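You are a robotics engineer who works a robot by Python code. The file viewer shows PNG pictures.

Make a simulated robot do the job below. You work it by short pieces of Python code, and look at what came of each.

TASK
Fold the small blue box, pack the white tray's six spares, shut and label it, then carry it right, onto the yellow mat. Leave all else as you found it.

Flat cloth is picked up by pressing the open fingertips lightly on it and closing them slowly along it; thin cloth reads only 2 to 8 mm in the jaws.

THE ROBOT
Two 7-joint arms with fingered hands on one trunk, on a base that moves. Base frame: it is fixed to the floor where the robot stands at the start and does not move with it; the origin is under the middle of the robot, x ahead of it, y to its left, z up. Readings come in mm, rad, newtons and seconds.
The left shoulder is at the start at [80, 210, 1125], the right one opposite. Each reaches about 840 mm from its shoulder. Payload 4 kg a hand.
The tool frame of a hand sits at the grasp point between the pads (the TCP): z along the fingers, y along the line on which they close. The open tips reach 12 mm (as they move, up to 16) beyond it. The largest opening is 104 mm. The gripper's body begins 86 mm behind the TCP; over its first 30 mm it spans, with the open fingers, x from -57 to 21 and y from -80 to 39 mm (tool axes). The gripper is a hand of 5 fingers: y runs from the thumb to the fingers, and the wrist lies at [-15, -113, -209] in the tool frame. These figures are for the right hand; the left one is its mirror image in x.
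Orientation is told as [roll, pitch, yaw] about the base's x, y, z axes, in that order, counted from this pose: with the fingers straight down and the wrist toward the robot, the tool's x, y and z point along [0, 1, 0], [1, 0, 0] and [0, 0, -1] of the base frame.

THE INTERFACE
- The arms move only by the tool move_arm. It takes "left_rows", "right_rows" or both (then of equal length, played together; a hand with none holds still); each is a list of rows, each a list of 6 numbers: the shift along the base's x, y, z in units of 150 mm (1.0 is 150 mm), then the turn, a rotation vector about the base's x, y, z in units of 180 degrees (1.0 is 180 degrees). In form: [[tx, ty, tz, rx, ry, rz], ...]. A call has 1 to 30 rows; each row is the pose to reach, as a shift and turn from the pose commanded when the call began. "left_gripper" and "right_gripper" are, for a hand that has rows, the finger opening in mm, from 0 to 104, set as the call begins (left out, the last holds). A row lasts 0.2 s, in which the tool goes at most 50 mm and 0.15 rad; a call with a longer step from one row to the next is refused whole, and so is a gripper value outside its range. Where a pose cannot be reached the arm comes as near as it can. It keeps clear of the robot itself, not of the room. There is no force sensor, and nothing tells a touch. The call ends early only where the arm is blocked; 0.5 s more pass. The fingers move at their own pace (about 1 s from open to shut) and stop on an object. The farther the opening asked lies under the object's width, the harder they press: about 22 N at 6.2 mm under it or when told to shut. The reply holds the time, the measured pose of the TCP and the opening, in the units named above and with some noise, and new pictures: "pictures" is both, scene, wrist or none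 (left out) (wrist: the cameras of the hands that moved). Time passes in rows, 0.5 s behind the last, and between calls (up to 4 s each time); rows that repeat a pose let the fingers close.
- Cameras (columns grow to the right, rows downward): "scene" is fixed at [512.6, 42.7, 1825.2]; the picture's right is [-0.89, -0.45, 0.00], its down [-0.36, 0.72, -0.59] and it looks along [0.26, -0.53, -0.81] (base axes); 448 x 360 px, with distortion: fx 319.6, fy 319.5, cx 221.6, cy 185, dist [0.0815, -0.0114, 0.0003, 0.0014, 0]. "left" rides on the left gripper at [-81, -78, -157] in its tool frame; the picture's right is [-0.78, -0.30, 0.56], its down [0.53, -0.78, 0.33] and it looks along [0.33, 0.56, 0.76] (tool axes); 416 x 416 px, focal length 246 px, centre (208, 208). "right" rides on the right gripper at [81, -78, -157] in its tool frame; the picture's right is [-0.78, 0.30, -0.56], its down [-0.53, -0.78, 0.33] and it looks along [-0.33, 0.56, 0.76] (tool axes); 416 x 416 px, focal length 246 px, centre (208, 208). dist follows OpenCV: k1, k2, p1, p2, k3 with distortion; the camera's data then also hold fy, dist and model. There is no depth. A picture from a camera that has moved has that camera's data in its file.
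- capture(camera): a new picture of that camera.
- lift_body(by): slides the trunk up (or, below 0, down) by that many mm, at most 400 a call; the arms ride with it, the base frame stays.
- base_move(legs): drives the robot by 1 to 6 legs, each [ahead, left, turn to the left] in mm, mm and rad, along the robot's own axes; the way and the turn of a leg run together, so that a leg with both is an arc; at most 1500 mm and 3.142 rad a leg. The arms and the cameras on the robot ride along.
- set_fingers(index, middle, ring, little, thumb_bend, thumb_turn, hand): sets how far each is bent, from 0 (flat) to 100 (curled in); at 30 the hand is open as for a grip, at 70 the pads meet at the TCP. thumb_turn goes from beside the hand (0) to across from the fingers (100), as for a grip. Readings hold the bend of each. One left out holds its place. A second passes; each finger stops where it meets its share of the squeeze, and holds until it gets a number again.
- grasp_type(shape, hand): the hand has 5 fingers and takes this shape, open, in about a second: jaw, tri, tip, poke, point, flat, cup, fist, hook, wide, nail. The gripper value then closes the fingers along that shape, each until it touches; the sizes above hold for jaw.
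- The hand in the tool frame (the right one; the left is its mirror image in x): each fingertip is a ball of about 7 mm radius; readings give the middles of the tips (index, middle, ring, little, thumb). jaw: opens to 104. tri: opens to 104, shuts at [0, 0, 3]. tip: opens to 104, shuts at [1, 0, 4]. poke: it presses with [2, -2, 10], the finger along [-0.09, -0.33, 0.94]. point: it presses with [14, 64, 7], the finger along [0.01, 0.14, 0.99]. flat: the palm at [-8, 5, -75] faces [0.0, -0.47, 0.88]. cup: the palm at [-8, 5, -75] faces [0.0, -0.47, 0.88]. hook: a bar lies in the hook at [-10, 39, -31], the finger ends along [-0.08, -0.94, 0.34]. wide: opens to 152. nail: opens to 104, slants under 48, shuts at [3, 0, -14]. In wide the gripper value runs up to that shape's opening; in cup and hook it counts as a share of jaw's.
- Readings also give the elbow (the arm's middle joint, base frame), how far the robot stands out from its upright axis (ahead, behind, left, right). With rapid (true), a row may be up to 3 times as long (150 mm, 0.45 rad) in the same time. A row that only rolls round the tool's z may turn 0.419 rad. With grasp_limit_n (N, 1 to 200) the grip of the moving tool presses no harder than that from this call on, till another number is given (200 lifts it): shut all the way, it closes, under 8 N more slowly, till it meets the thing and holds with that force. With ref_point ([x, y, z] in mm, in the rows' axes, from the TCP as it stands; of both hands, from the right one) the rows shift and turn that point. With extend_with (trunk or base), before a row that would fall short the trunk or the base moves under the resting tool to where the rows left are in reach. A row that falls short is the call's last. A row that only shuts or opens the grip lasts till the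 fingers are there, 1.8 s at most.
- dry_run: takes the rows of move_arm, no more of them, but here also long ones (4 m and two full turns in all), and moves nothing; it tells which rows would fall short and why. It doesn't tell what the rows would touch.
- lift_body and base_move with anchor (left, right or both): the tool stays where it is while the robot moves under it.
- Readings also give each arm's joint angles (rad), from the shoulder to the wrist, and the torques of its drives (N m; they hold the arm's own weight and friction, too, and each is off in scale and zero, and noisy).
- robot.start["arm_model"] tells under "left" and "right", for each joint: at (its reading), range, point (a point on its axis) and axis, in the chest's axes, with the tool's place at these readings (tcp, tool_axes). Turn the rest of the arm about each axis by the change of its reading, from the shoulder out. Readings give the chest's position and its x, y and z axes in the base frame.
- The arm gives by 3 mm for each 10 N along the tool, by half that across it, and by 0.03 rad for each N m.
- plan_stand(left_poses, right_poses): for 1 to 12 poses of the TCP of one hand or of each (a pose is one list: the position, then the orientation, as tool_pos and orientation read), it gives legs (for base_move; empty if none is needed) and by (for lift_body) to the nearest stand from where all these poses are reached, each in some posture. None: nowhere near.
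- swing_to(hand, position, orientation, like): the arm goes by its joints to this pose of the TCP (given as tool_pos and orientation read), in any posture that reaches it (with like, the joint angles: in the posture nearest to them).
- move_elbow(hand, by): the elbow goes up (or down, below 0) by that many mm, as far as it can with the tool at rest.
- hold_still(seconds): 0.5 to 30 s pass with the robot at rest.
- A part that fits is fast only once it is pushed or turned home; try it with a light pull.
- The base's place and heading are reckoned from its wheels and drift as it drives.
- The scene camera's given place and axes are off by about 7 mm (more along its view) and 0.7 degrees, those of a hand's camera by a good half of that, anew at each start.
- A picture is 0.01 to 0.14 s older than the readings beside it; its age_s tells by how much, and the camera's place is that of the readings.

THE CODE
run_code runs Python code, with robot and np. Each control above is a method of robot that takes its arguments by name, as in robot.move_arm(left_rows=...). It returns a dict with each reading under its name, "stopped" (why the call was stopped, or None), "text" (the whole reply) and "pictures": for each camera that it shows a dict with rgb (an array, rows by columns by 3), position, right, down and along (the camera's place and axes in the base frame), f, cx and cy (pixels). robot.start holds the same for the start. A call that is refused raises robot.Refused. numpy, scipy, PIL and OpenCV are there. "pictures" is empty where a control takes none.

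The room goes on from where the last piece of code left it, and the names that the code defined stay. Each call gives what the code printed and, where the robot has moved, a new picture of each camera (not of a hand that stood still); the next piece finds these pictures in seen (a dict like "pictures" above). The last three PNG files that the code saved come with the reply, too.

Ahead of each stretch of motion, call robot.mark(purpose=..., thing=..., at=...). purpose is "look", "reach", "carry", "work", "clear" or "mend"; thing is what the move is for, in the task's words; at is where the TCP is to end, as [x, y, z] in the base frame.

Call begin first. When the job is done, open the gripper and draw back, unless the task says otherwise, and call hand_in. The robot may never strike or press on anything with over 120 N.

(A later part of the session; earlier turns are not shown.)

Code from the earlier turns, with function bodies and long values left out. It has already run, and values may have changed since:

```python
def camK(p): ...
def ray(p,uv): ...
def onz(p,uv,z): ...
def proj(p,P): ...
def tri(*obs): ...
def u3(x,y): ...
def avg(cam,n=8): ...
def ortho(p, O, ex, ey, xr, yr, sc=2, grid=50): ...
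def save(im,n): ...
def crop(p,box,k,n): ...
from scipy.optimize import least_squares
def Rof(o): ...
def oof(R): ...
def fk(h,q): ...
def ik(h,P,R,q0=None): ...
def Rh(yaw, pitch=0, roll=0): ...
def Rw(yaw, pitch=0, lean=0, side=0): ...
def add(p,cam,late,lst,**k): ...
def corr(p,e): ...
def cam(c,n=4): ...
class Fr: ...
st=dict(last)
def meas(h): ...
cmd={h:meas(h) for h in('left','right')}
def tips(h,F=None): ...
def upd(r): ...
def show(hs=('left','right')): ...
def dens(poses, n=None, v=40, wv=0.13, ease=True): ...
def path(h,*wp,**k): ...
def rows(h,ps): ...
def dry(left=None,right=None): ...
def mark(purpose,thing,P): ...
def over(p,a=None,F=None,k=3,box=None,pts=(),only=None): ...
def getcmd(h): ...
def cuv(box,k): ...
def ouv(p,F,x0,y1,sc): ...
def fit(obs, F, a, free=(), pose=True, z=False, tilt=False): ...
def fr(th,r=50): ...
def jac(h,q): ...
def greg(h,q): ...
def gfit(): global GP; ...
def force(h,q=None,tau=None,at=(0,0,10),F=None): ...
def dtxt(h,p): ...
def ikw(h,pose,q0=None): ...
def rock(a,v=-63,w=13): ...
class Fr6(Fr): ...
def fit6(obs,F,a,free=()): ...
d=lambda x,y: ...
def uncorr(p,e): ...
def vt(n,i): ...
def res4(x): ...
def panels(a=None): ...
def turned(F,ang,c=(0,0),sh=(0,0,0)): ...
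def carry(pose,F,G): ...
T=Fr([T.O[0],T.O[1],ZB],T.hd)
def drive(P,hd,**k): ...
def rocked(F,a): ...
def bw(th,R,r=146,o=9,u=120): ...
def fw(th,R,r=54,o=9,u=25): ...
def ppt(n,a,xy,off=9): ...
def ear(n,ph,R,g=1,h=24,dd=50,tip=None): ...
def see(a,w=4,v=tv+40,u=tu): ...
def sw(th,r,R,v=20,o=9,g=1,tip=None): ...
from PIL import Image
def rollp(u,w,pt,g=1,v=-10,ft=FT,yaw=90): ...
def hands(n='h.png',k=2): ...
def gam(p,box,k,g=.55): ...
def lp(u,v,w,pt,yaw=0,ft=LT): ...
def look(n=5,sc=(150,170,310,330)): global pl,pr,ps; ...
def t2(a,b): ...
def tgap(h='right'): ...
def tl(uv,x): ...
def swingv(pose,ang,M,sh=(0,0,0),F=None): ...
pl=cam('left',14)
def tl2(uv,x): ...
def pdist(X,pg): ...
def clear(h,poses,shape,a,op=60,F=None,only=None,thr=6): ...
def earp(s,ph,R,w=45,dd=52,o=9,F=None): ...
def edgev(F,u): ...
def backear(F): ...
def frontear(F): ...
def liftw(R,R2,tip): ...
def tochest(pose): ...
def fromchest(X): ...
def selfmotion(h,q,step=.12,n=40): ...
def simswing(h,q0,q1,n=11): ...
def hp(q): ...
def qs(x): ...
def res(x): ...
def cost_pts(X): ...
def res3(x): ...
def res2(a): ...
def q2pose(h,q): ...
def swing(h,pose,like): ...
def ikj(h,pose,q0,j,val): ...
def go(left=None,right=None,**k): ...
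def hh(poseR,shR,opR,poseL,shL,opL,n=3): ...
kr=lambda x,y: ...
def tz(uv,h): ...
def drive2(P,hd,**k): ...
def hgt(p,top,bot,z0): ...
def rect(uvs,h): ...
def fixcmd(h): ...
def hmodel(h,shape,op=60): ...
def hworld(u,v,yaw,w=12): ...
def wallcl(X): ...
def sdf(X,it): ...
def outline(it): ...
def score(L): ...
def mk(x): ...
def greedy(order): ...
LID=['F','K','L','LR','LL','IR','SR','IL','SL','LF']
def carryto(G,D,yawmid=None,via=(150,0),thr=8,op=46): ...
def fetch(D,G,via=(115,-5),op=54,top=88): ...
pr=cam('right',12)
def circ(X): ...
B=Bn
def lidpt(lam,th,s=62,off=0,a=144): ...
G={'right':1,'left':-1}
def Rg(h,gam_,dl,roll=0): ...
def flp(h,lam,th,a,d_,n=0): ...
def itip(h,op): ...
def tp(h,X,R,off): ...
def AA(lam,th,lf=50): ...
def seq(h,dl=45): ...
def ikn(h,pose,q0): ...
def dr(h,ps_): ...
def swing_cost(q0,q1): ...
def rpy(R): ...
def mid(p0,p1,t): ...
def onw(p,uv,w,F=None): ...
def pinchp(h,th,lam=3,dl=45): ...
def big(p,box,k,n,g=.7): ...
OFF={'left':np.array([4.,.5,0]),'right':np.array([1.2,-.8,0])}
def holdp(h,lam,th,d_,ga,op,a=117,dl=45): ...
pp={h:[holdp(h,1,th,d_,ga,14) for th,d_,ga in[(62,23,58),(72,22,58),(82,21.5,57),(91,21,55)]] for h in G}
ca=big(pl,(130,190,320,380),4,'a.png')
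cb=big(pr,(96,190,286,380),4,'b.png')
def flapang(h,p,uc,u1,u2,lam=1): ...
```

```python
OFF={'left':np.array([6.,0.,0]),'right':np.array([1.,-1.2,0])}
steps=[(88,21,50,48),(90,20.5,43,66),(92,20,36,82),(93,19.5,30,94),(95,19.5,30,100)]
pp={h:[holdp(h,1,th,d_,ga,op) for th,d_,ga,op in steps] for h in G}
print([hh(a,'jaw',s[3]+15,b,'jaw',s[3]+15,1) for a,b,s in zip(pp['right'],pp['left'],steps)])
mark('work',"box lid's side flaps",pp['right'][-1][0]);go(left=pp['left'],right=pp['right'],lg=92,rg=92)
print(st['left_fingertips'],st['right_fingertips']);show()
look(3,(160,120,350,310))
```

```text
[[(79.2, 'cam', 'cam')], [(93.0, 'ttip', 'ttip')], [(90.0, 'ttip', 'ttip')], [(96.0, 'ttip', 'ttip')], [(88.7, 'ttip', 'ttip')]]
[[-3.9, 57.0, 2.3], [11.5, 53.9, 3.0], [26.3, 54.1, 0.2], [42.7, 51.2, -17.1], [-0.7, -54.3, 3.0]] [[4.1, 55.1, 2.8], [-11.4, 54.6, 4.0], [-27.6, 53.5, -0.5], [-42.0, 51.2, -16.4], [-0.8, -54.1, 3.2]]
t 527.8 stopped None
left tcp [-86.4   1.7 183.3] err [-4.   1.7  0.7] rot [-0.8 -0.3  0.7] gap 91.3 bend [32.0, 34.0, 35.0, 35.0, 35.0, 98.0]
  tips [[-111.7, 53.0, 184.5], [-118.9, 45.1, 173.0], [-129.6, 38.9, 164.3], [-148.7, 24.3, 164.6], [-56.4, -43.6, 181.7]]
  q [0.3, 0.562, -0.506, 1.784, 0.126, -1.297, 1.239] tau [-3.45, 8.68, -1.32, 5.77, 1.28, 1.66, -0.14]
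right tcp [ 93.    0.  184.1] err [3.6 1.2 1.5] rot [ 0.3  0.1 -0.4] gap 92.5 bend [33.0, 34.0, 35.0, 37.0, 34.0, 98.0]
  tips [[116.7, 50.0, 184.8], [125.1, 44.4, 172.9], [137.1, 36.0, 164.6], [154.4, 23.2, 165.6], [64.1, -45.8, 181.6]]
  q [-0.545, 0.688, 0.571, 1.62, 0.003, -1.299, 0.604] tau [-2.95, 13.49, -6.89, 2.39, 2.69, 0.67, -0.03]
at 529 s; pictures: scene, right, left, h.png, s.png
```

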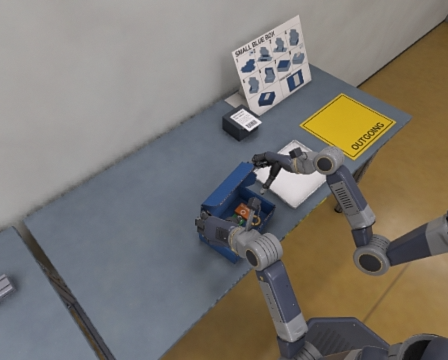

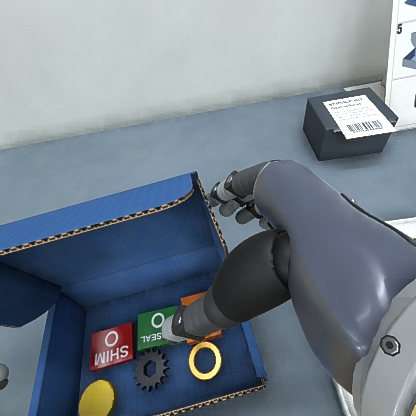

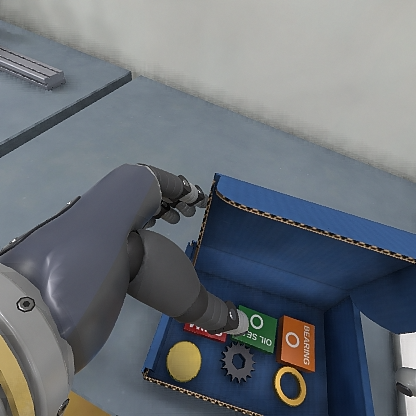

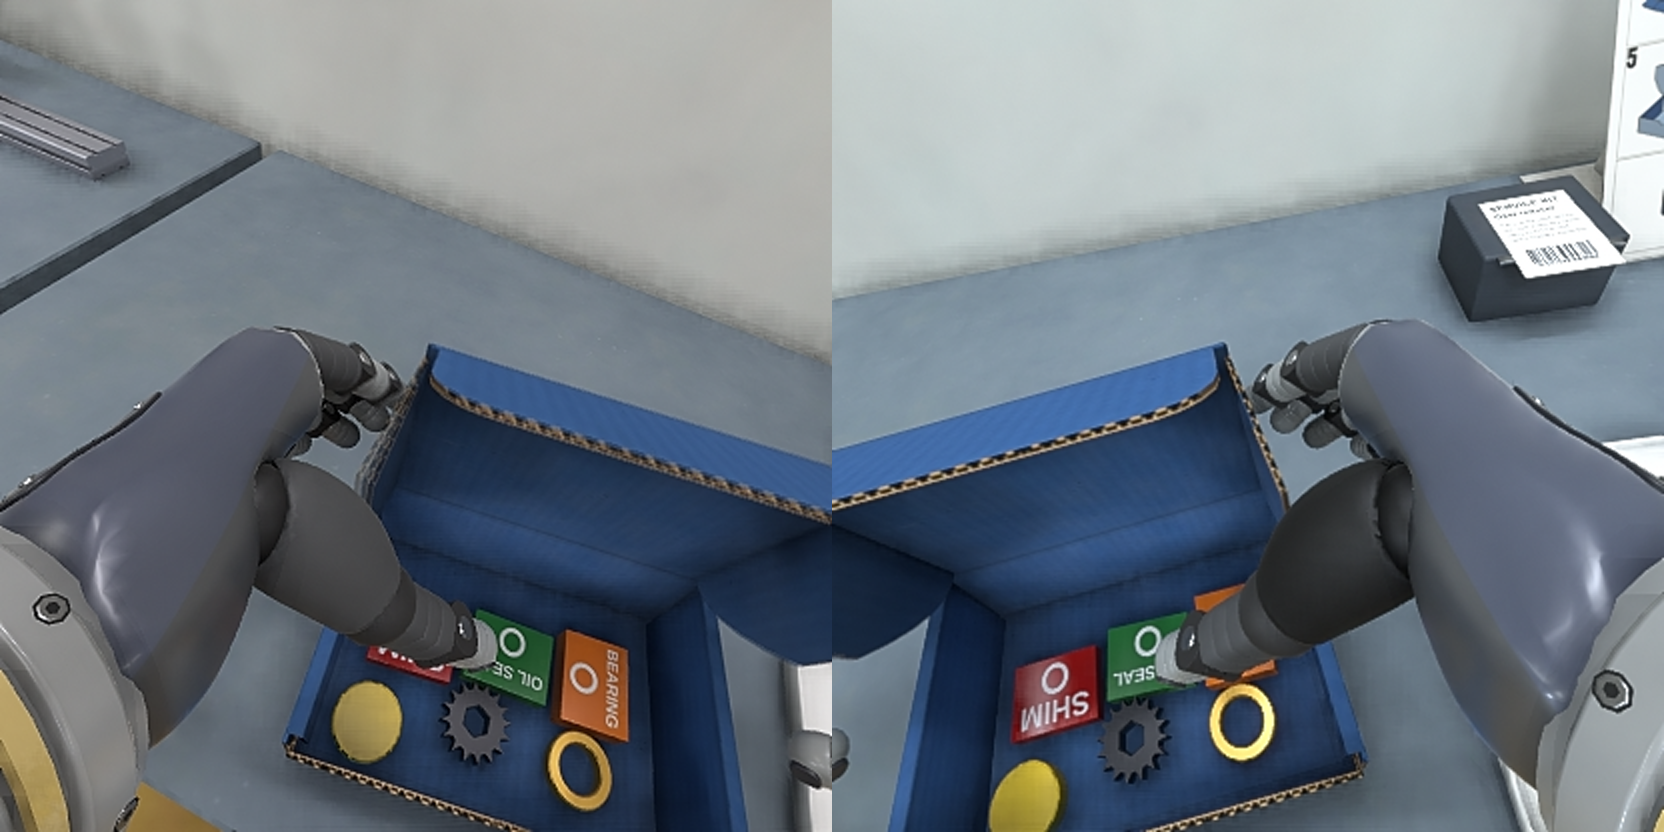

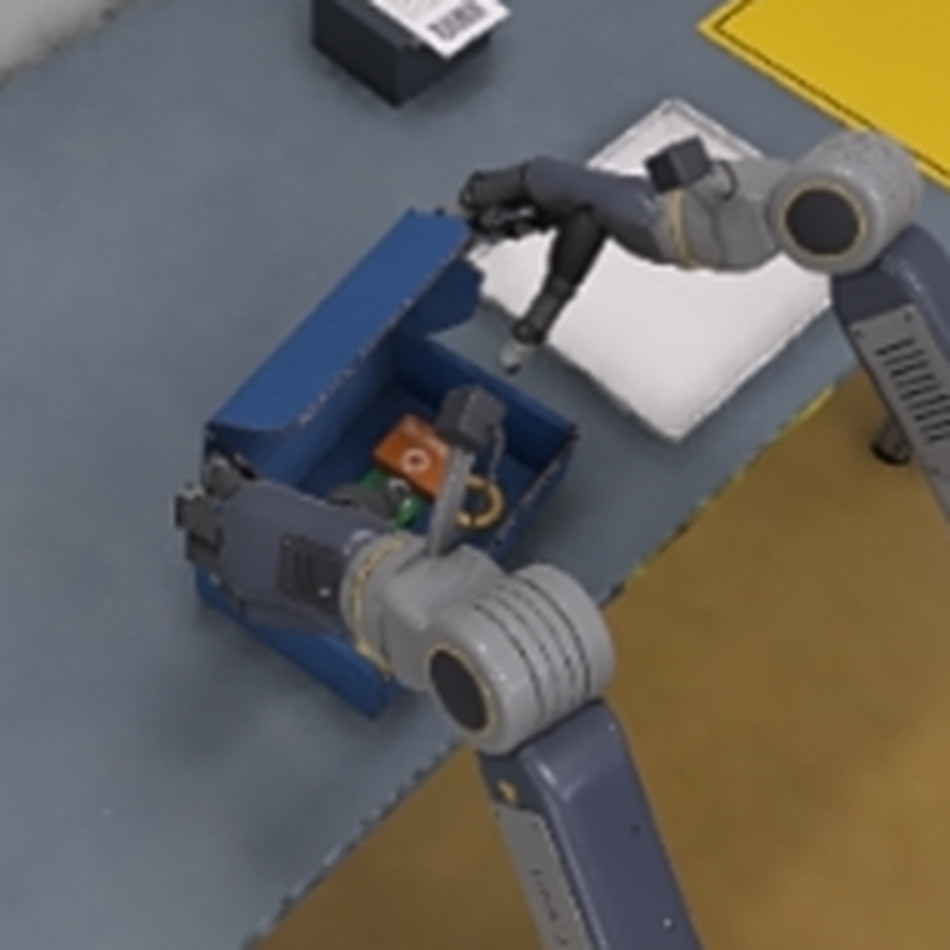

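```python
look(4,None)
ca=big(pl,(120,150,416,416),4,'a.png');cb=big(pr,(0,150,296,416),4,'b.png')
for h in G: print(h,force(h))
```

```text
right [-9.5  0.  -0.3]
left [ 5.1 -4.7  1. ]
at 529 s; pictures: h.png, a.png, b.png
```

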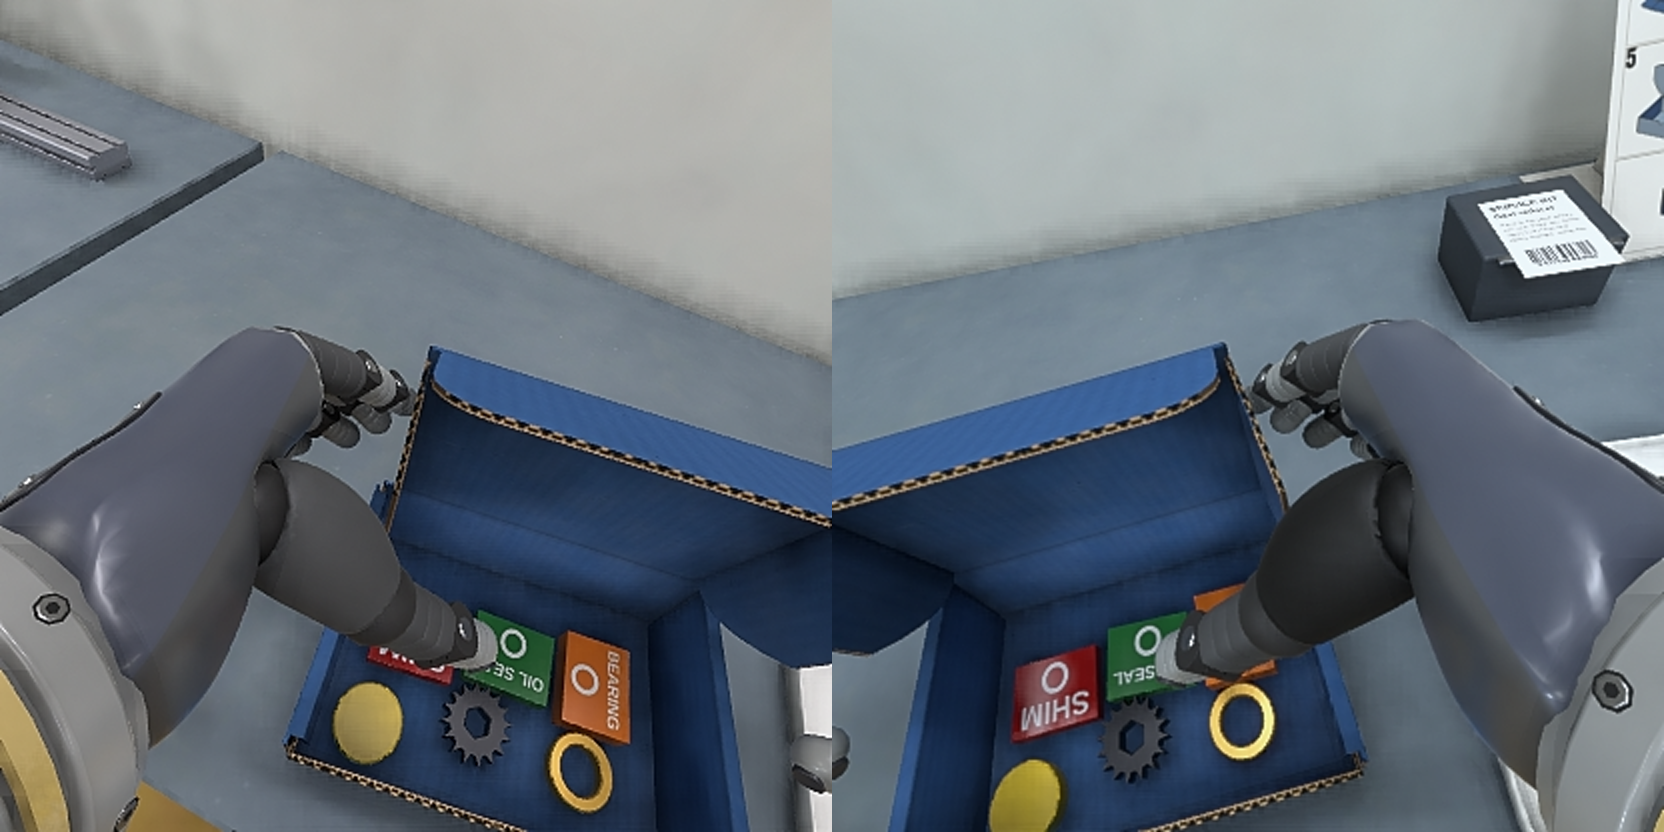

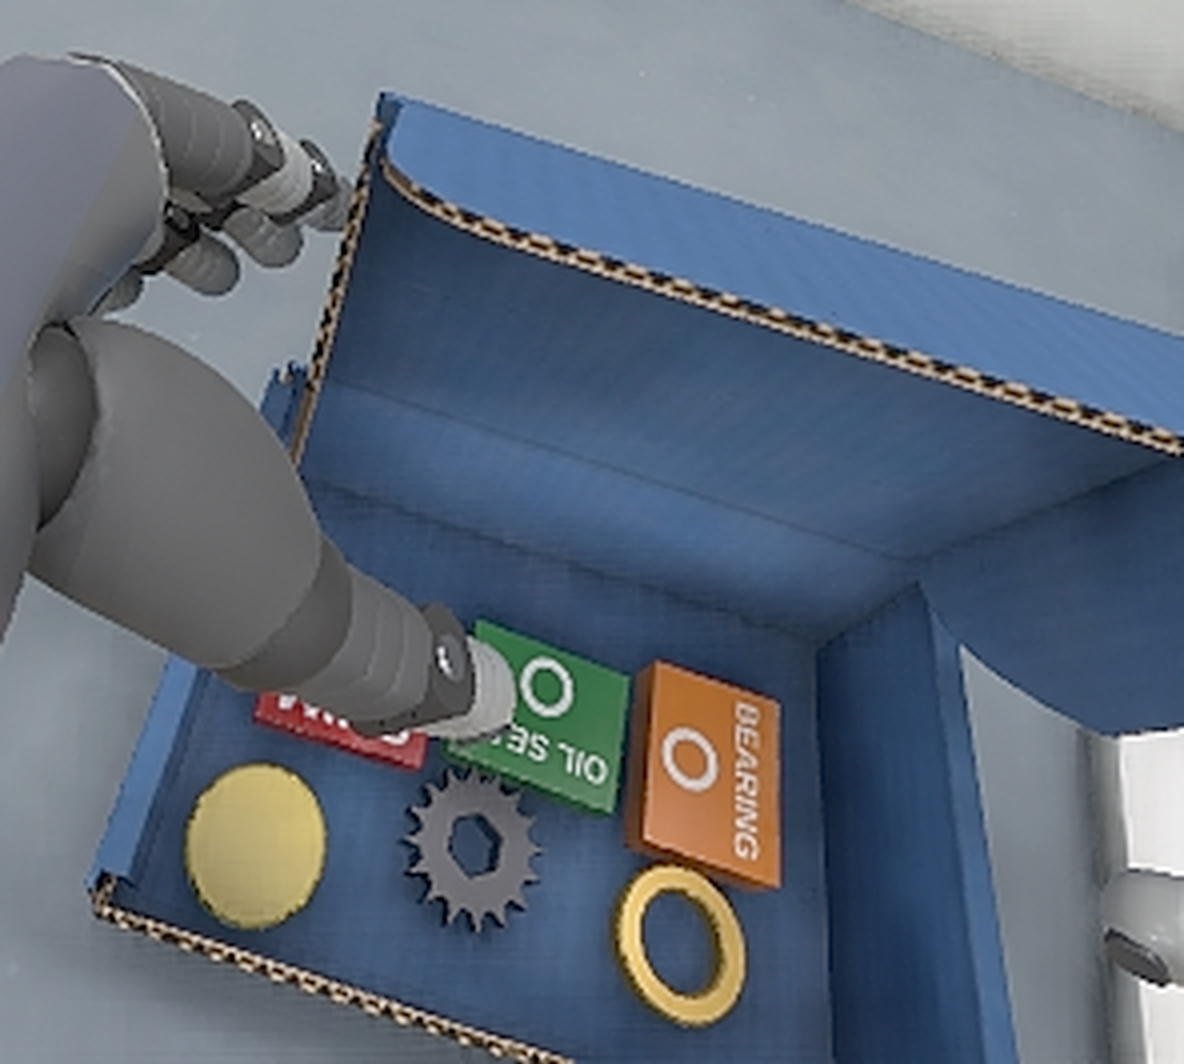

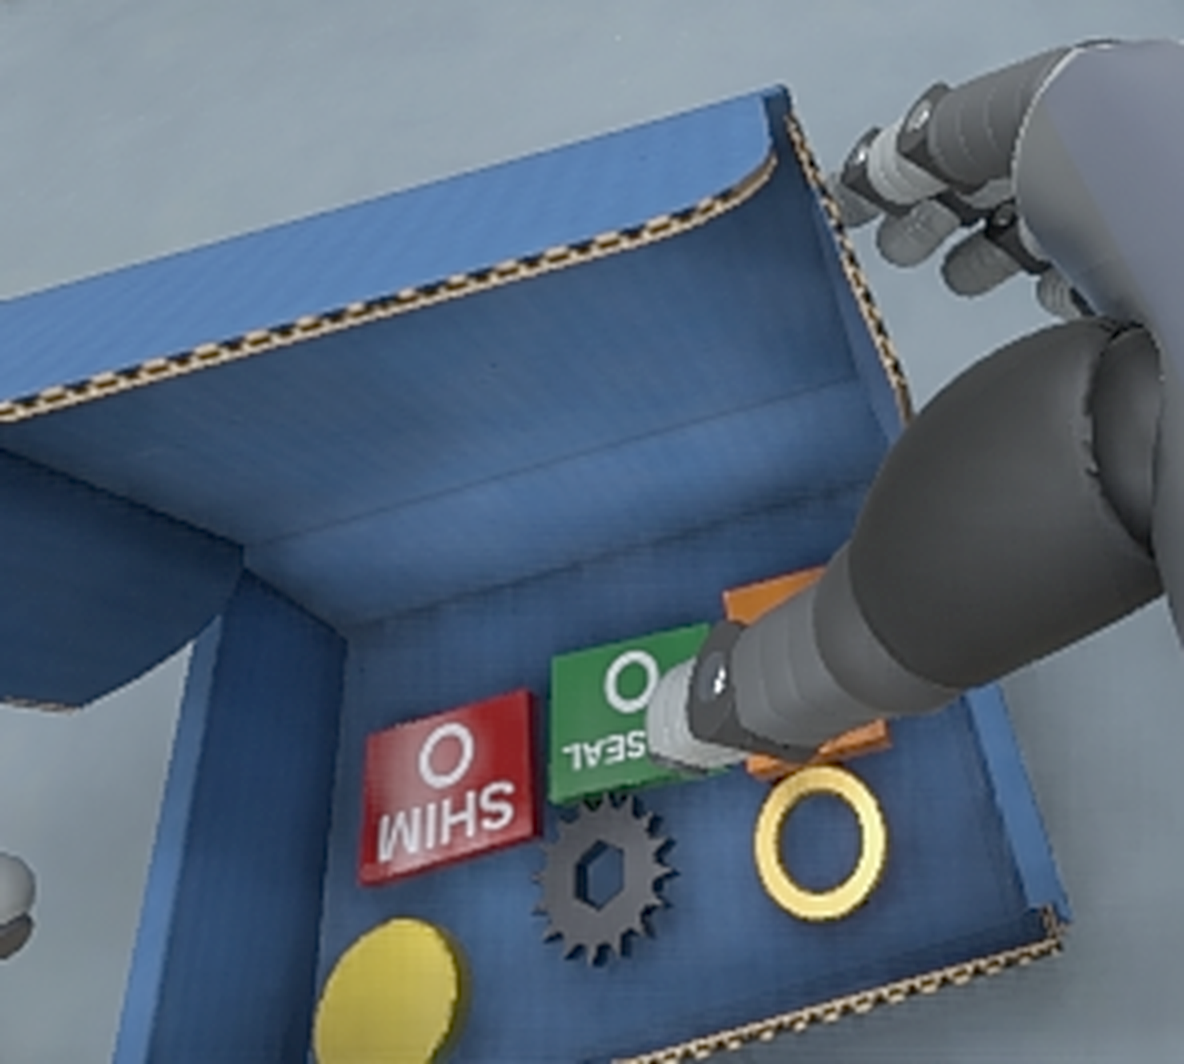

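```python
obs=[(pl,'L',3,ca(388,98)),(pl,'L',(2,3),ca(1180,338)),(pl,'L',1,ca(912,560)),(pl,'L',(0,1),ca(335,384)),(pl,'F',3,ca(98,908)),(pl,'F',(2,3),ca(545,1057)),
(pl,'LL',(5,6),ca(345,255)),(pl,'LL',(5,6),ca(308,410)),(pl,'LF',(4,5),ca(600,263)),(pl,'LF',(4,5),ca(1150,433)),(pl,'LR',4,ca(1115,735)),(pl,'base',(2,3),ca(560,563)),
(pr,'L',2,cb(781,92)),(pr,'L',(2,3),cb(5,302)),(pr,'L',0,cb(246,548)),(pr,'L',(0,1),cb(850,381)),(pr,'F',2,cb(1058,942)),(pr,'F',(2,3),cb(640,1060)),
(pr,'LR',(5,6),cb(850,260)),(pr,'LR',(5,6),cb(900,390)),(pr,'LF',(4,5),cb(600,247)),(pr,'LF',(4,5),cb(40,403)),(pr,'LL',4,cb(80,706)),(pr,'base',(2,3),cb(600,553))]
B2,a4=fit(obs,B,{**AA(4,90,55)},free=('L','K','F','LF','LR','LL'),z=True)
im=np.hstack([over(pl,a4,B2,k=2,only=LID+['K','F','base','SR','SL']),over(pr,a4,B2,k=2,only=LID+['K','F','base','SR','SL'])]);Image.fromarray(im).save('o.png')
for k in['L','LR','LL','LF','F']: print(k,np.array([B.loc(B2.P(x)) for x in panels(a4)[k]]).round(1).tolist())
print(flapang('left',pl,ca(388,98),ca(345,255),ca(308,410)),flapang('right',pr,cb(781,92),cb(850,260),cb(900,390)))
```

```text
shift [ 1.4 -4.   2.7 -1.3] T [148.8  32.2   2.7] 8.5 {'L': 9.7, 'K': 86.1, 'F': 87.0, 'LF': 56.4, 'LR': 84.0, 'LL': 95.5} res [-1.8 -1.   0.4 -0.3  1.2  0.5 -1.   0.1  0.5  0.1 -0.5  0.6  0.7 -1.4  1.1 -0.5  1.2 -1.3  0.   1.  -0.6  0.5  0.2 -0.7 -0.3 -0.4 -0.7 -0.6 -0.7 -0.5  0.3
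  0.5]
L [[-101.2, 77.3, 70.2], [107.6, 72.6, 70.2], [107.3, 58.0, 213.4], [-101.6, 62.8, 213.4]]
LR [[107.6, 72.4, 71.9], [108.8, 57.6, 76.3], [109.9, 41.6, 86.7], [111.1, 25.0, 103.9], [112.3, 7.7, 128.0], [112.1, 2.3, 181.2], [107.3, 58.6, 207.8]]
LL [[-101.2, 77.1, 71.9], [-100.2, 62.3, 76.3], [-99.1, 46.4, 86.7], [-98.1, 29.7, 103.9], [-97.1, 12.4, 128.0], [-97.2, 7.0, 181.2], [-101.5, 63.4, 207.8]]
LF [[-97.1, 62.7, 213.4], [102.8, 58.1, 213.4], [100.9, 17.6, 234.8], [95.7, 8.1, 239.8], [83.8, 4.0, 242.1], [-80.5, 7.7, 242.1], [-92.3, 12.4, 239.8], [-97.0, 22.1, 234.8]]
F [[-112.8, -75.6, 2.7], [112.2, -80.7, 2.7], [112.2, -84.3, 70.0], [-112.9, -79.1, 70.0]]
(array([-99.8,  62.6, 213. ]), array([92.1]), array([ 0.5, -0.3])) (array([106. ,  57.4, 213. ]), array([84.5]), array([-0.6,  0.3]))
at 529 s; pictures: o.png
```

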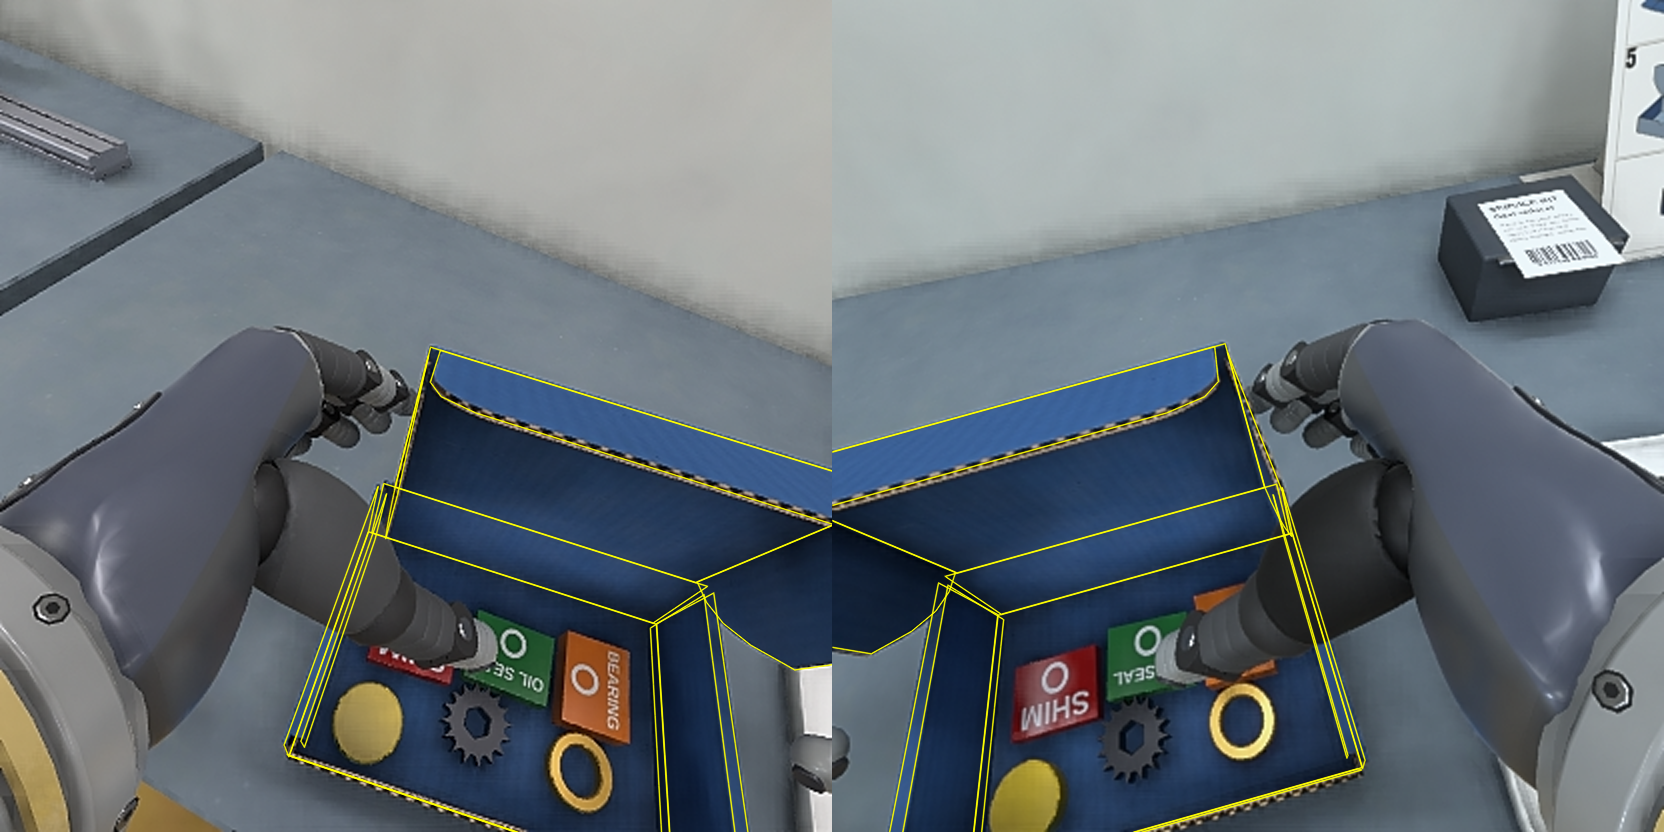

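```python
Bold=B;B=Fr(B2.O-[0,0,1.5],B2.hd);Hh=np.array([78.8,67.6]);print(T.loc(B.O),B.hd-T.hd)
def swing(h,pose,dlam,du=0,op=92,R=None,ball=None,op2=None,dr_=(0,0)):
    # turn the index tip about the lid's hinge by dlam, keeping (or setting) the hand's orientation
    X=B.loc(pose[0]+pose[1]@itip(h,op));t=np.radians(dlam);r=X[1:]-Hh
    r2=np.array([r[0]*np.cos(t)-r[1]*np.sin(t),r[0]*np.sin(t)+r[1]*np.cos(t)])+Hh+dr_
    return tp(h,np.r_[X[0]-G[h]*du,r2],pose[1] if R is None else R,itip(h,op if op2 is None else op2))
DU={'left':0,'right':3.5}
pp={h:[swing(h,cmd[h],dl,DU[h]*f_) for dl,f_ in[(1,.6),(5,1),(10,1),(15,1)]] for h in G}
mark('work',"box lid",pp['right'][-1][0]);go(left=pp['left'],right=pp['right'])
print(st['left_fingertips'][0],st['right_fingertips'][0]);show()
look(4,None);ca=big(pl,(120,150,416,416),4,'a.png');cb=big(pr,(0,150,296,416),4,'b.png')
```

```text
[148.77  32.17   1.25] 8.517355660153362
[-6.5, 53.1, 3.9] [6.5, 53.7, 4.4]
t 530.1 stopped None
left tcp [-88.  -26.2 173.4] err [-4.1  0.7  3.1] rot [-0.8 -0.5  0.8] gap 91.3 bend [35.0, 35.0, 35.0, 35.0, 35.0, 98.0]
  tips [[-110.0, 22.7, 175.5], [-120.3, 16.5, 162.1], [-132.1, 10.1, 154.5], [-150.8, -5.0, 154.7], [-56.9, -70.8, 171.6]]
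  q [0.316, 0.456, -0.518, 1.89, 0.082, -1.304, 1.23] tau [-3.78, 7.11, -1.94, 4.5, 1.65, 1.39, -0.24]
right tcp [ 86.9 -23.1 173.7] err [2.4 1.1 2.5] rot [ 0.3 -0.1 -0.8] gap 92.2 bend [34.0, 35.0, 35.0, 36.0, 34.0, 98.0]
  tips [[106.6, 27.4, 175.1], [116.7, 20.4, 163.1], [130.4, 13.7, 154.3], [147.9, 1.1, 155.3], [58.7, -69.3, 170.9]]
  q [-0.595, 0.585, 0.581, 1.735, 0.017, -1.307, 0.642] tau [-3.39, 12.2, -7.41, 1.48, 3.21, 0.44, -0.14]
at 530 s; pictures: scene, right, left, h.png, a.png, b.png
```

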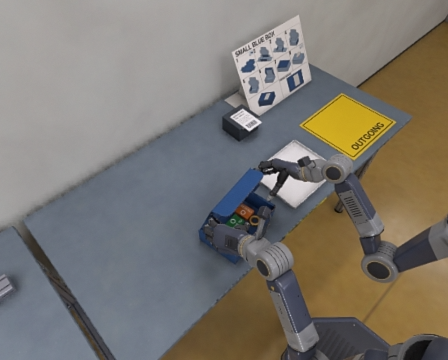

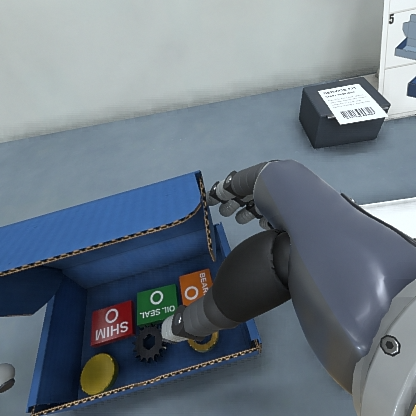

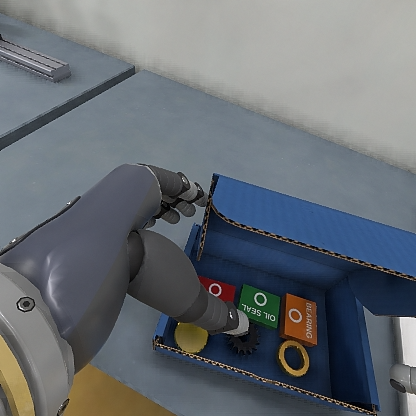

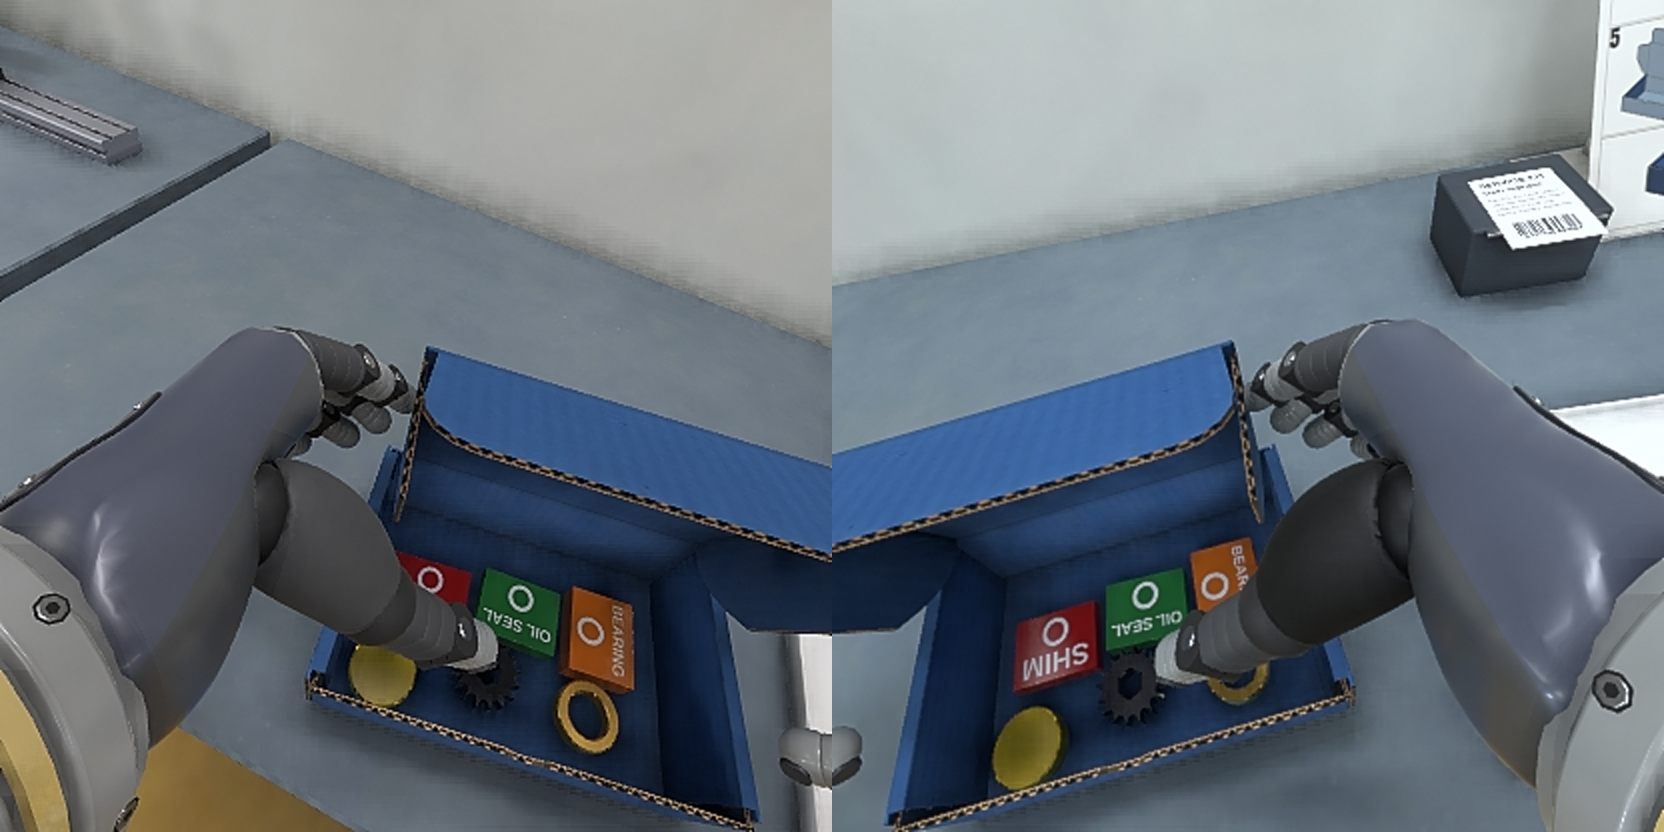

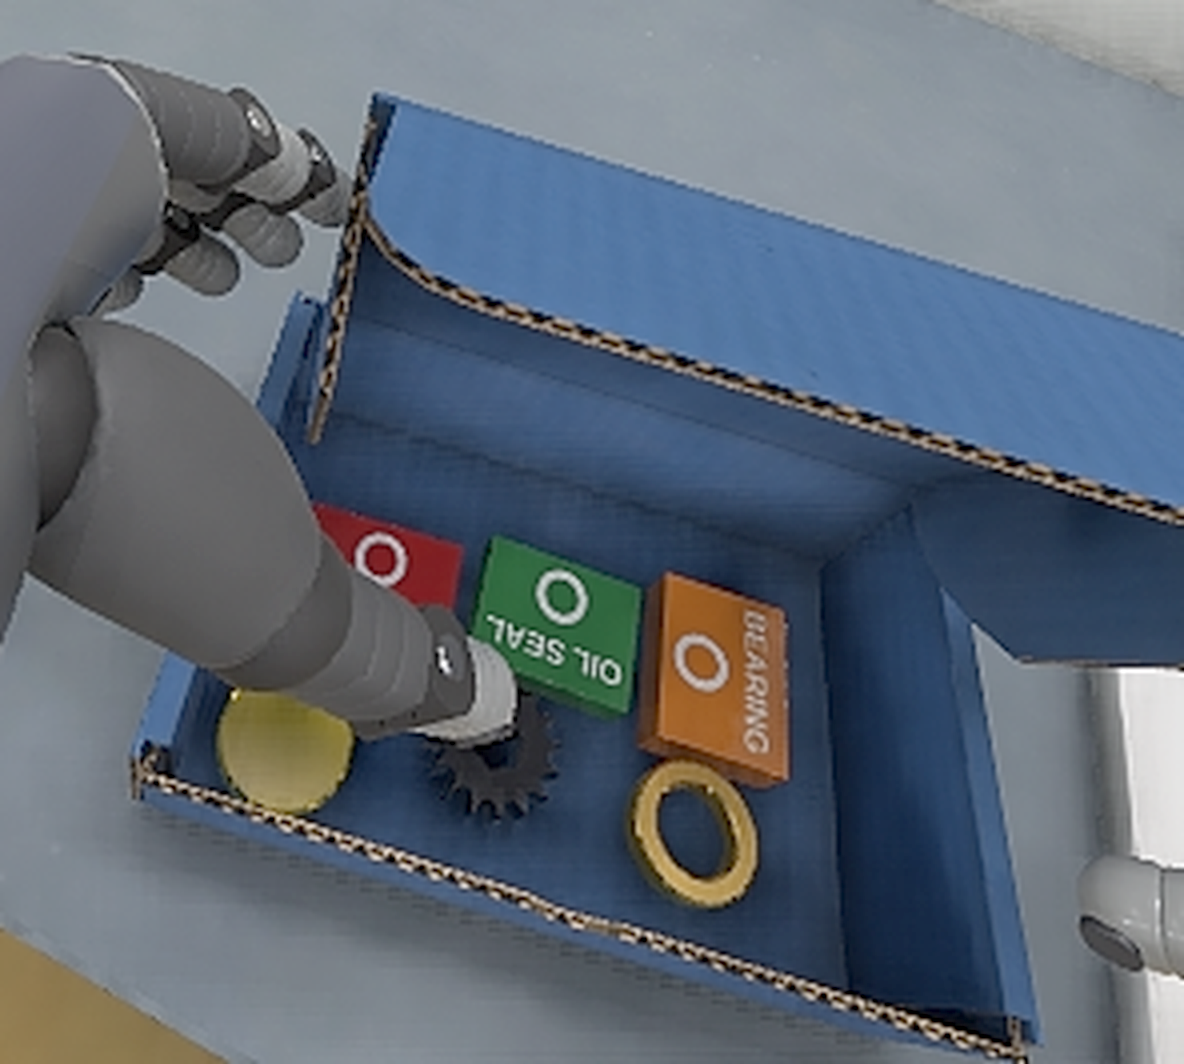

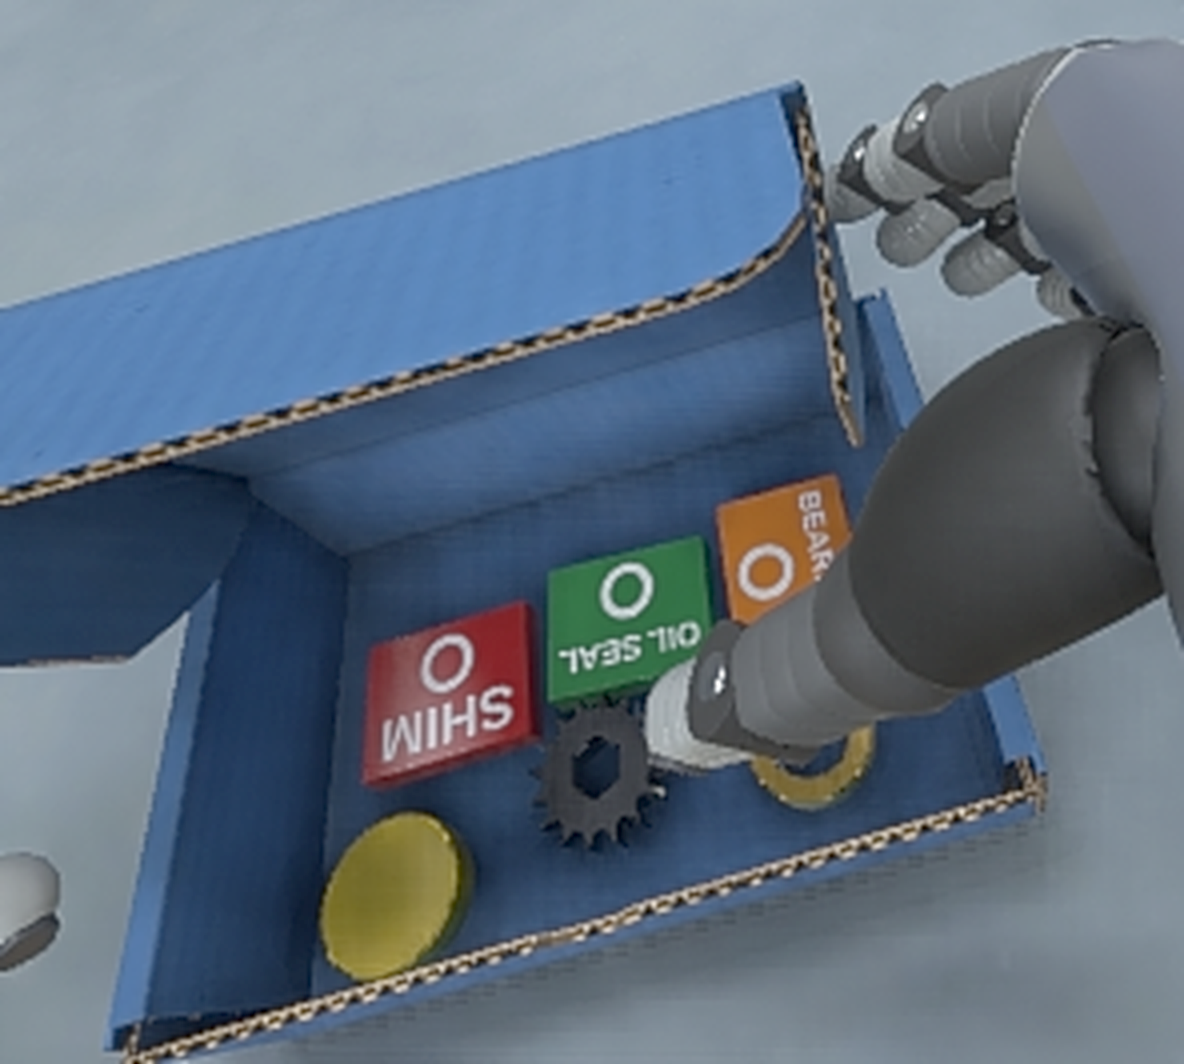

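```python
obs=[(pl,'L',3,ca(381,99)),(pl,'L',(2,3),ca(1180,338)),(pl,'L',1,ca(910,492)),(pl,'L',(0,1),ca(365,318)),(pl,'F',3,ca(142,770)),(pl,'F',(2,3),ca(980,1043)),
(pl,'LL',(5,6),ca(345,272)),(pl,'LL',5,ca(322,412)),(pl,'LF',(4,5),ca(600,340)),(pl,'LF',(4,5),ca(1150,505)),(pl,'LR',4,ca(1020,661)),
(pr,'L',2,cb(795,88)),(pr,'L',(2,3),cb(5,310)),(pr,'L',0,cb(248,481)),(pr,'L',(0,1),cb(800,317)),(pr,'F',2,cb(1038,788)),(pr,'F',(2,3),cb(160,1050)),
(pr,'LR',(5,6),cb(826,270)),(pr,'LR',5,cb(845,407)),(pr,'LF',(4,5),cb(600,322)),(pr,'LF',(4,5),cb(40,487)),(pr,'LL',4,cb(130,657))]
B2,a4=fit(obs,B,{**a4,'L':25},free=('L','K','F','LF','LR','LL'),z=True)
for h in G:
    X=B2.loc(B.P(tips(h)[0]));l=np.radians(a4['K']+a4['L']-90);r=X[1:]-panels(a4)['L'][0,1:];print(h,X.round(1),'a,d',round(-r[0]*np.sin(l)+r[1]*np.cos(l),1),round(-r[0]*np.cos(l)-r[1]*np.sin(l),1))
lam0=a4['K']+a4['L']-90
pp={h:[swing(h,cmd[h],dl) for dl in np.linspace(0,55-lam0,8)[1:]] for h in G}
for h in G: print(h,[clear(h,[p],'jaw',{**a4,'L':a4['L']+dl},92,only=['LF','F','SR','SL','IR','IL'],thr=10)[:2] for p,dl in zip(pp[h],np.linspace(0,55-lam0,8)[1:])],dr(h,pp[h]))
```

```text
shift [ 0.3 -4.3  0.8  0.9] T [149.7  27.9   2. ] 9.4 {'L': 18.9, 'K': 88.3, 'F': 89.7, 'LF': 54.6, 'LR': 99.0, 'LL': 98.2} res [-1.2 -0.6 -0.5  1.  -2.5  0.2  0.8  0.7 -1.5 -0.6  1.3 -3.3 -1.6 -1.3  0.4 -0.8  1.4  1.4  2.2  0.4  0.4 -1.1 -1.1  0.3  0.8 -0.  -0.   0.   1.7  1.  -0.2
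  2.6]
right [106.8  30.1 174.3] a,d 115.6 12.6
left [-109.9   28.7  174.7] a,d 116.4 13.9
right [[], [], [], [], [], [], []] every row is in reach
left [[], [], [], [], [], [], []] every row is in reach
at 530 s; pictures: scene
```

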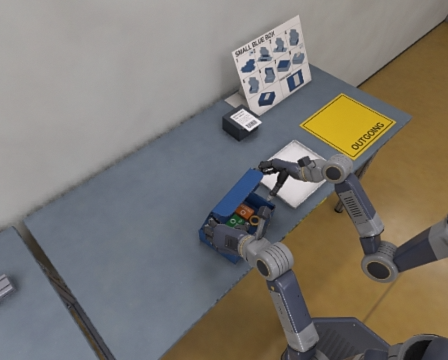

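```python
B=Fr(B2.O-[0,0,.8],B2.hd);Hh=np.array([77.5,67.6])
pp={h:[swing(h,cmd[h],dl) for dl in np.linspace(0,55-lam0,8)[1:]] for h in G}
mark('work',"box lid",pp['right'][-1][0]);go(left=pp['left'],right=pp['right'])
print(st['left_fingertips'][0],st['right_fingertips'][0]);show()
look(4,(160,120,350,310));ca=big(pl,(120,150,416,416),4,'a.png');cb=big(pr,(0,150,296,416),4,'b.png')
```

```text
[-5.7, 53.3, 4.5] [5.9, 51.1, 3.8]
t 532.1 stopped None
left tcp [-86.2 -73.7 119.5] err [-1.7  1.1  1.6] rot [-0.8 -0.6  0.7] gap 91.5 bend [35.0, 35.0, 35.0, 35.0, 35.0, 98.0]
  tips [[-107.6, -24.4, 120.7], [-117.9, -30.5, 108.4], [-129.8, -36.7, 100.7], [-148.7, -51.5, 101.0], [-55.9, -118.8, 117.7]]
  q [0.349, 0.145, -0.546, 2.009, -0.033, -1.152, 1.161] tau [-2.75, 4.51, -2.22, 4.96, 1.16, 1.26, -0.14]
right tcp [ 86.1 -75.9 120.3] err [ 2.3 -0.5  1.5] rot [ 0.3 -0.2 -0.5] gap 91.7 bend [36.0, 35.0, 35.0, 36.0, 34.0, 98.0]
  tips [[105.8, -28.2, 121.8], [116.3, -32.6, 109.8], [130.0, -39.5, 101.0], [148.2, -53.2, 101.2], [57.6, -121.9, 117.5]]
  q [-0.688, 0.29, 0.613, 1.883, 0.113, -1.183, 0.717] tau [-2.31, 8.96, -5.82, 2.22, 2.31, 0.47, -0.12]
at 532 s; pictures: scene, right, left, s.png, a.png, b.png
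```

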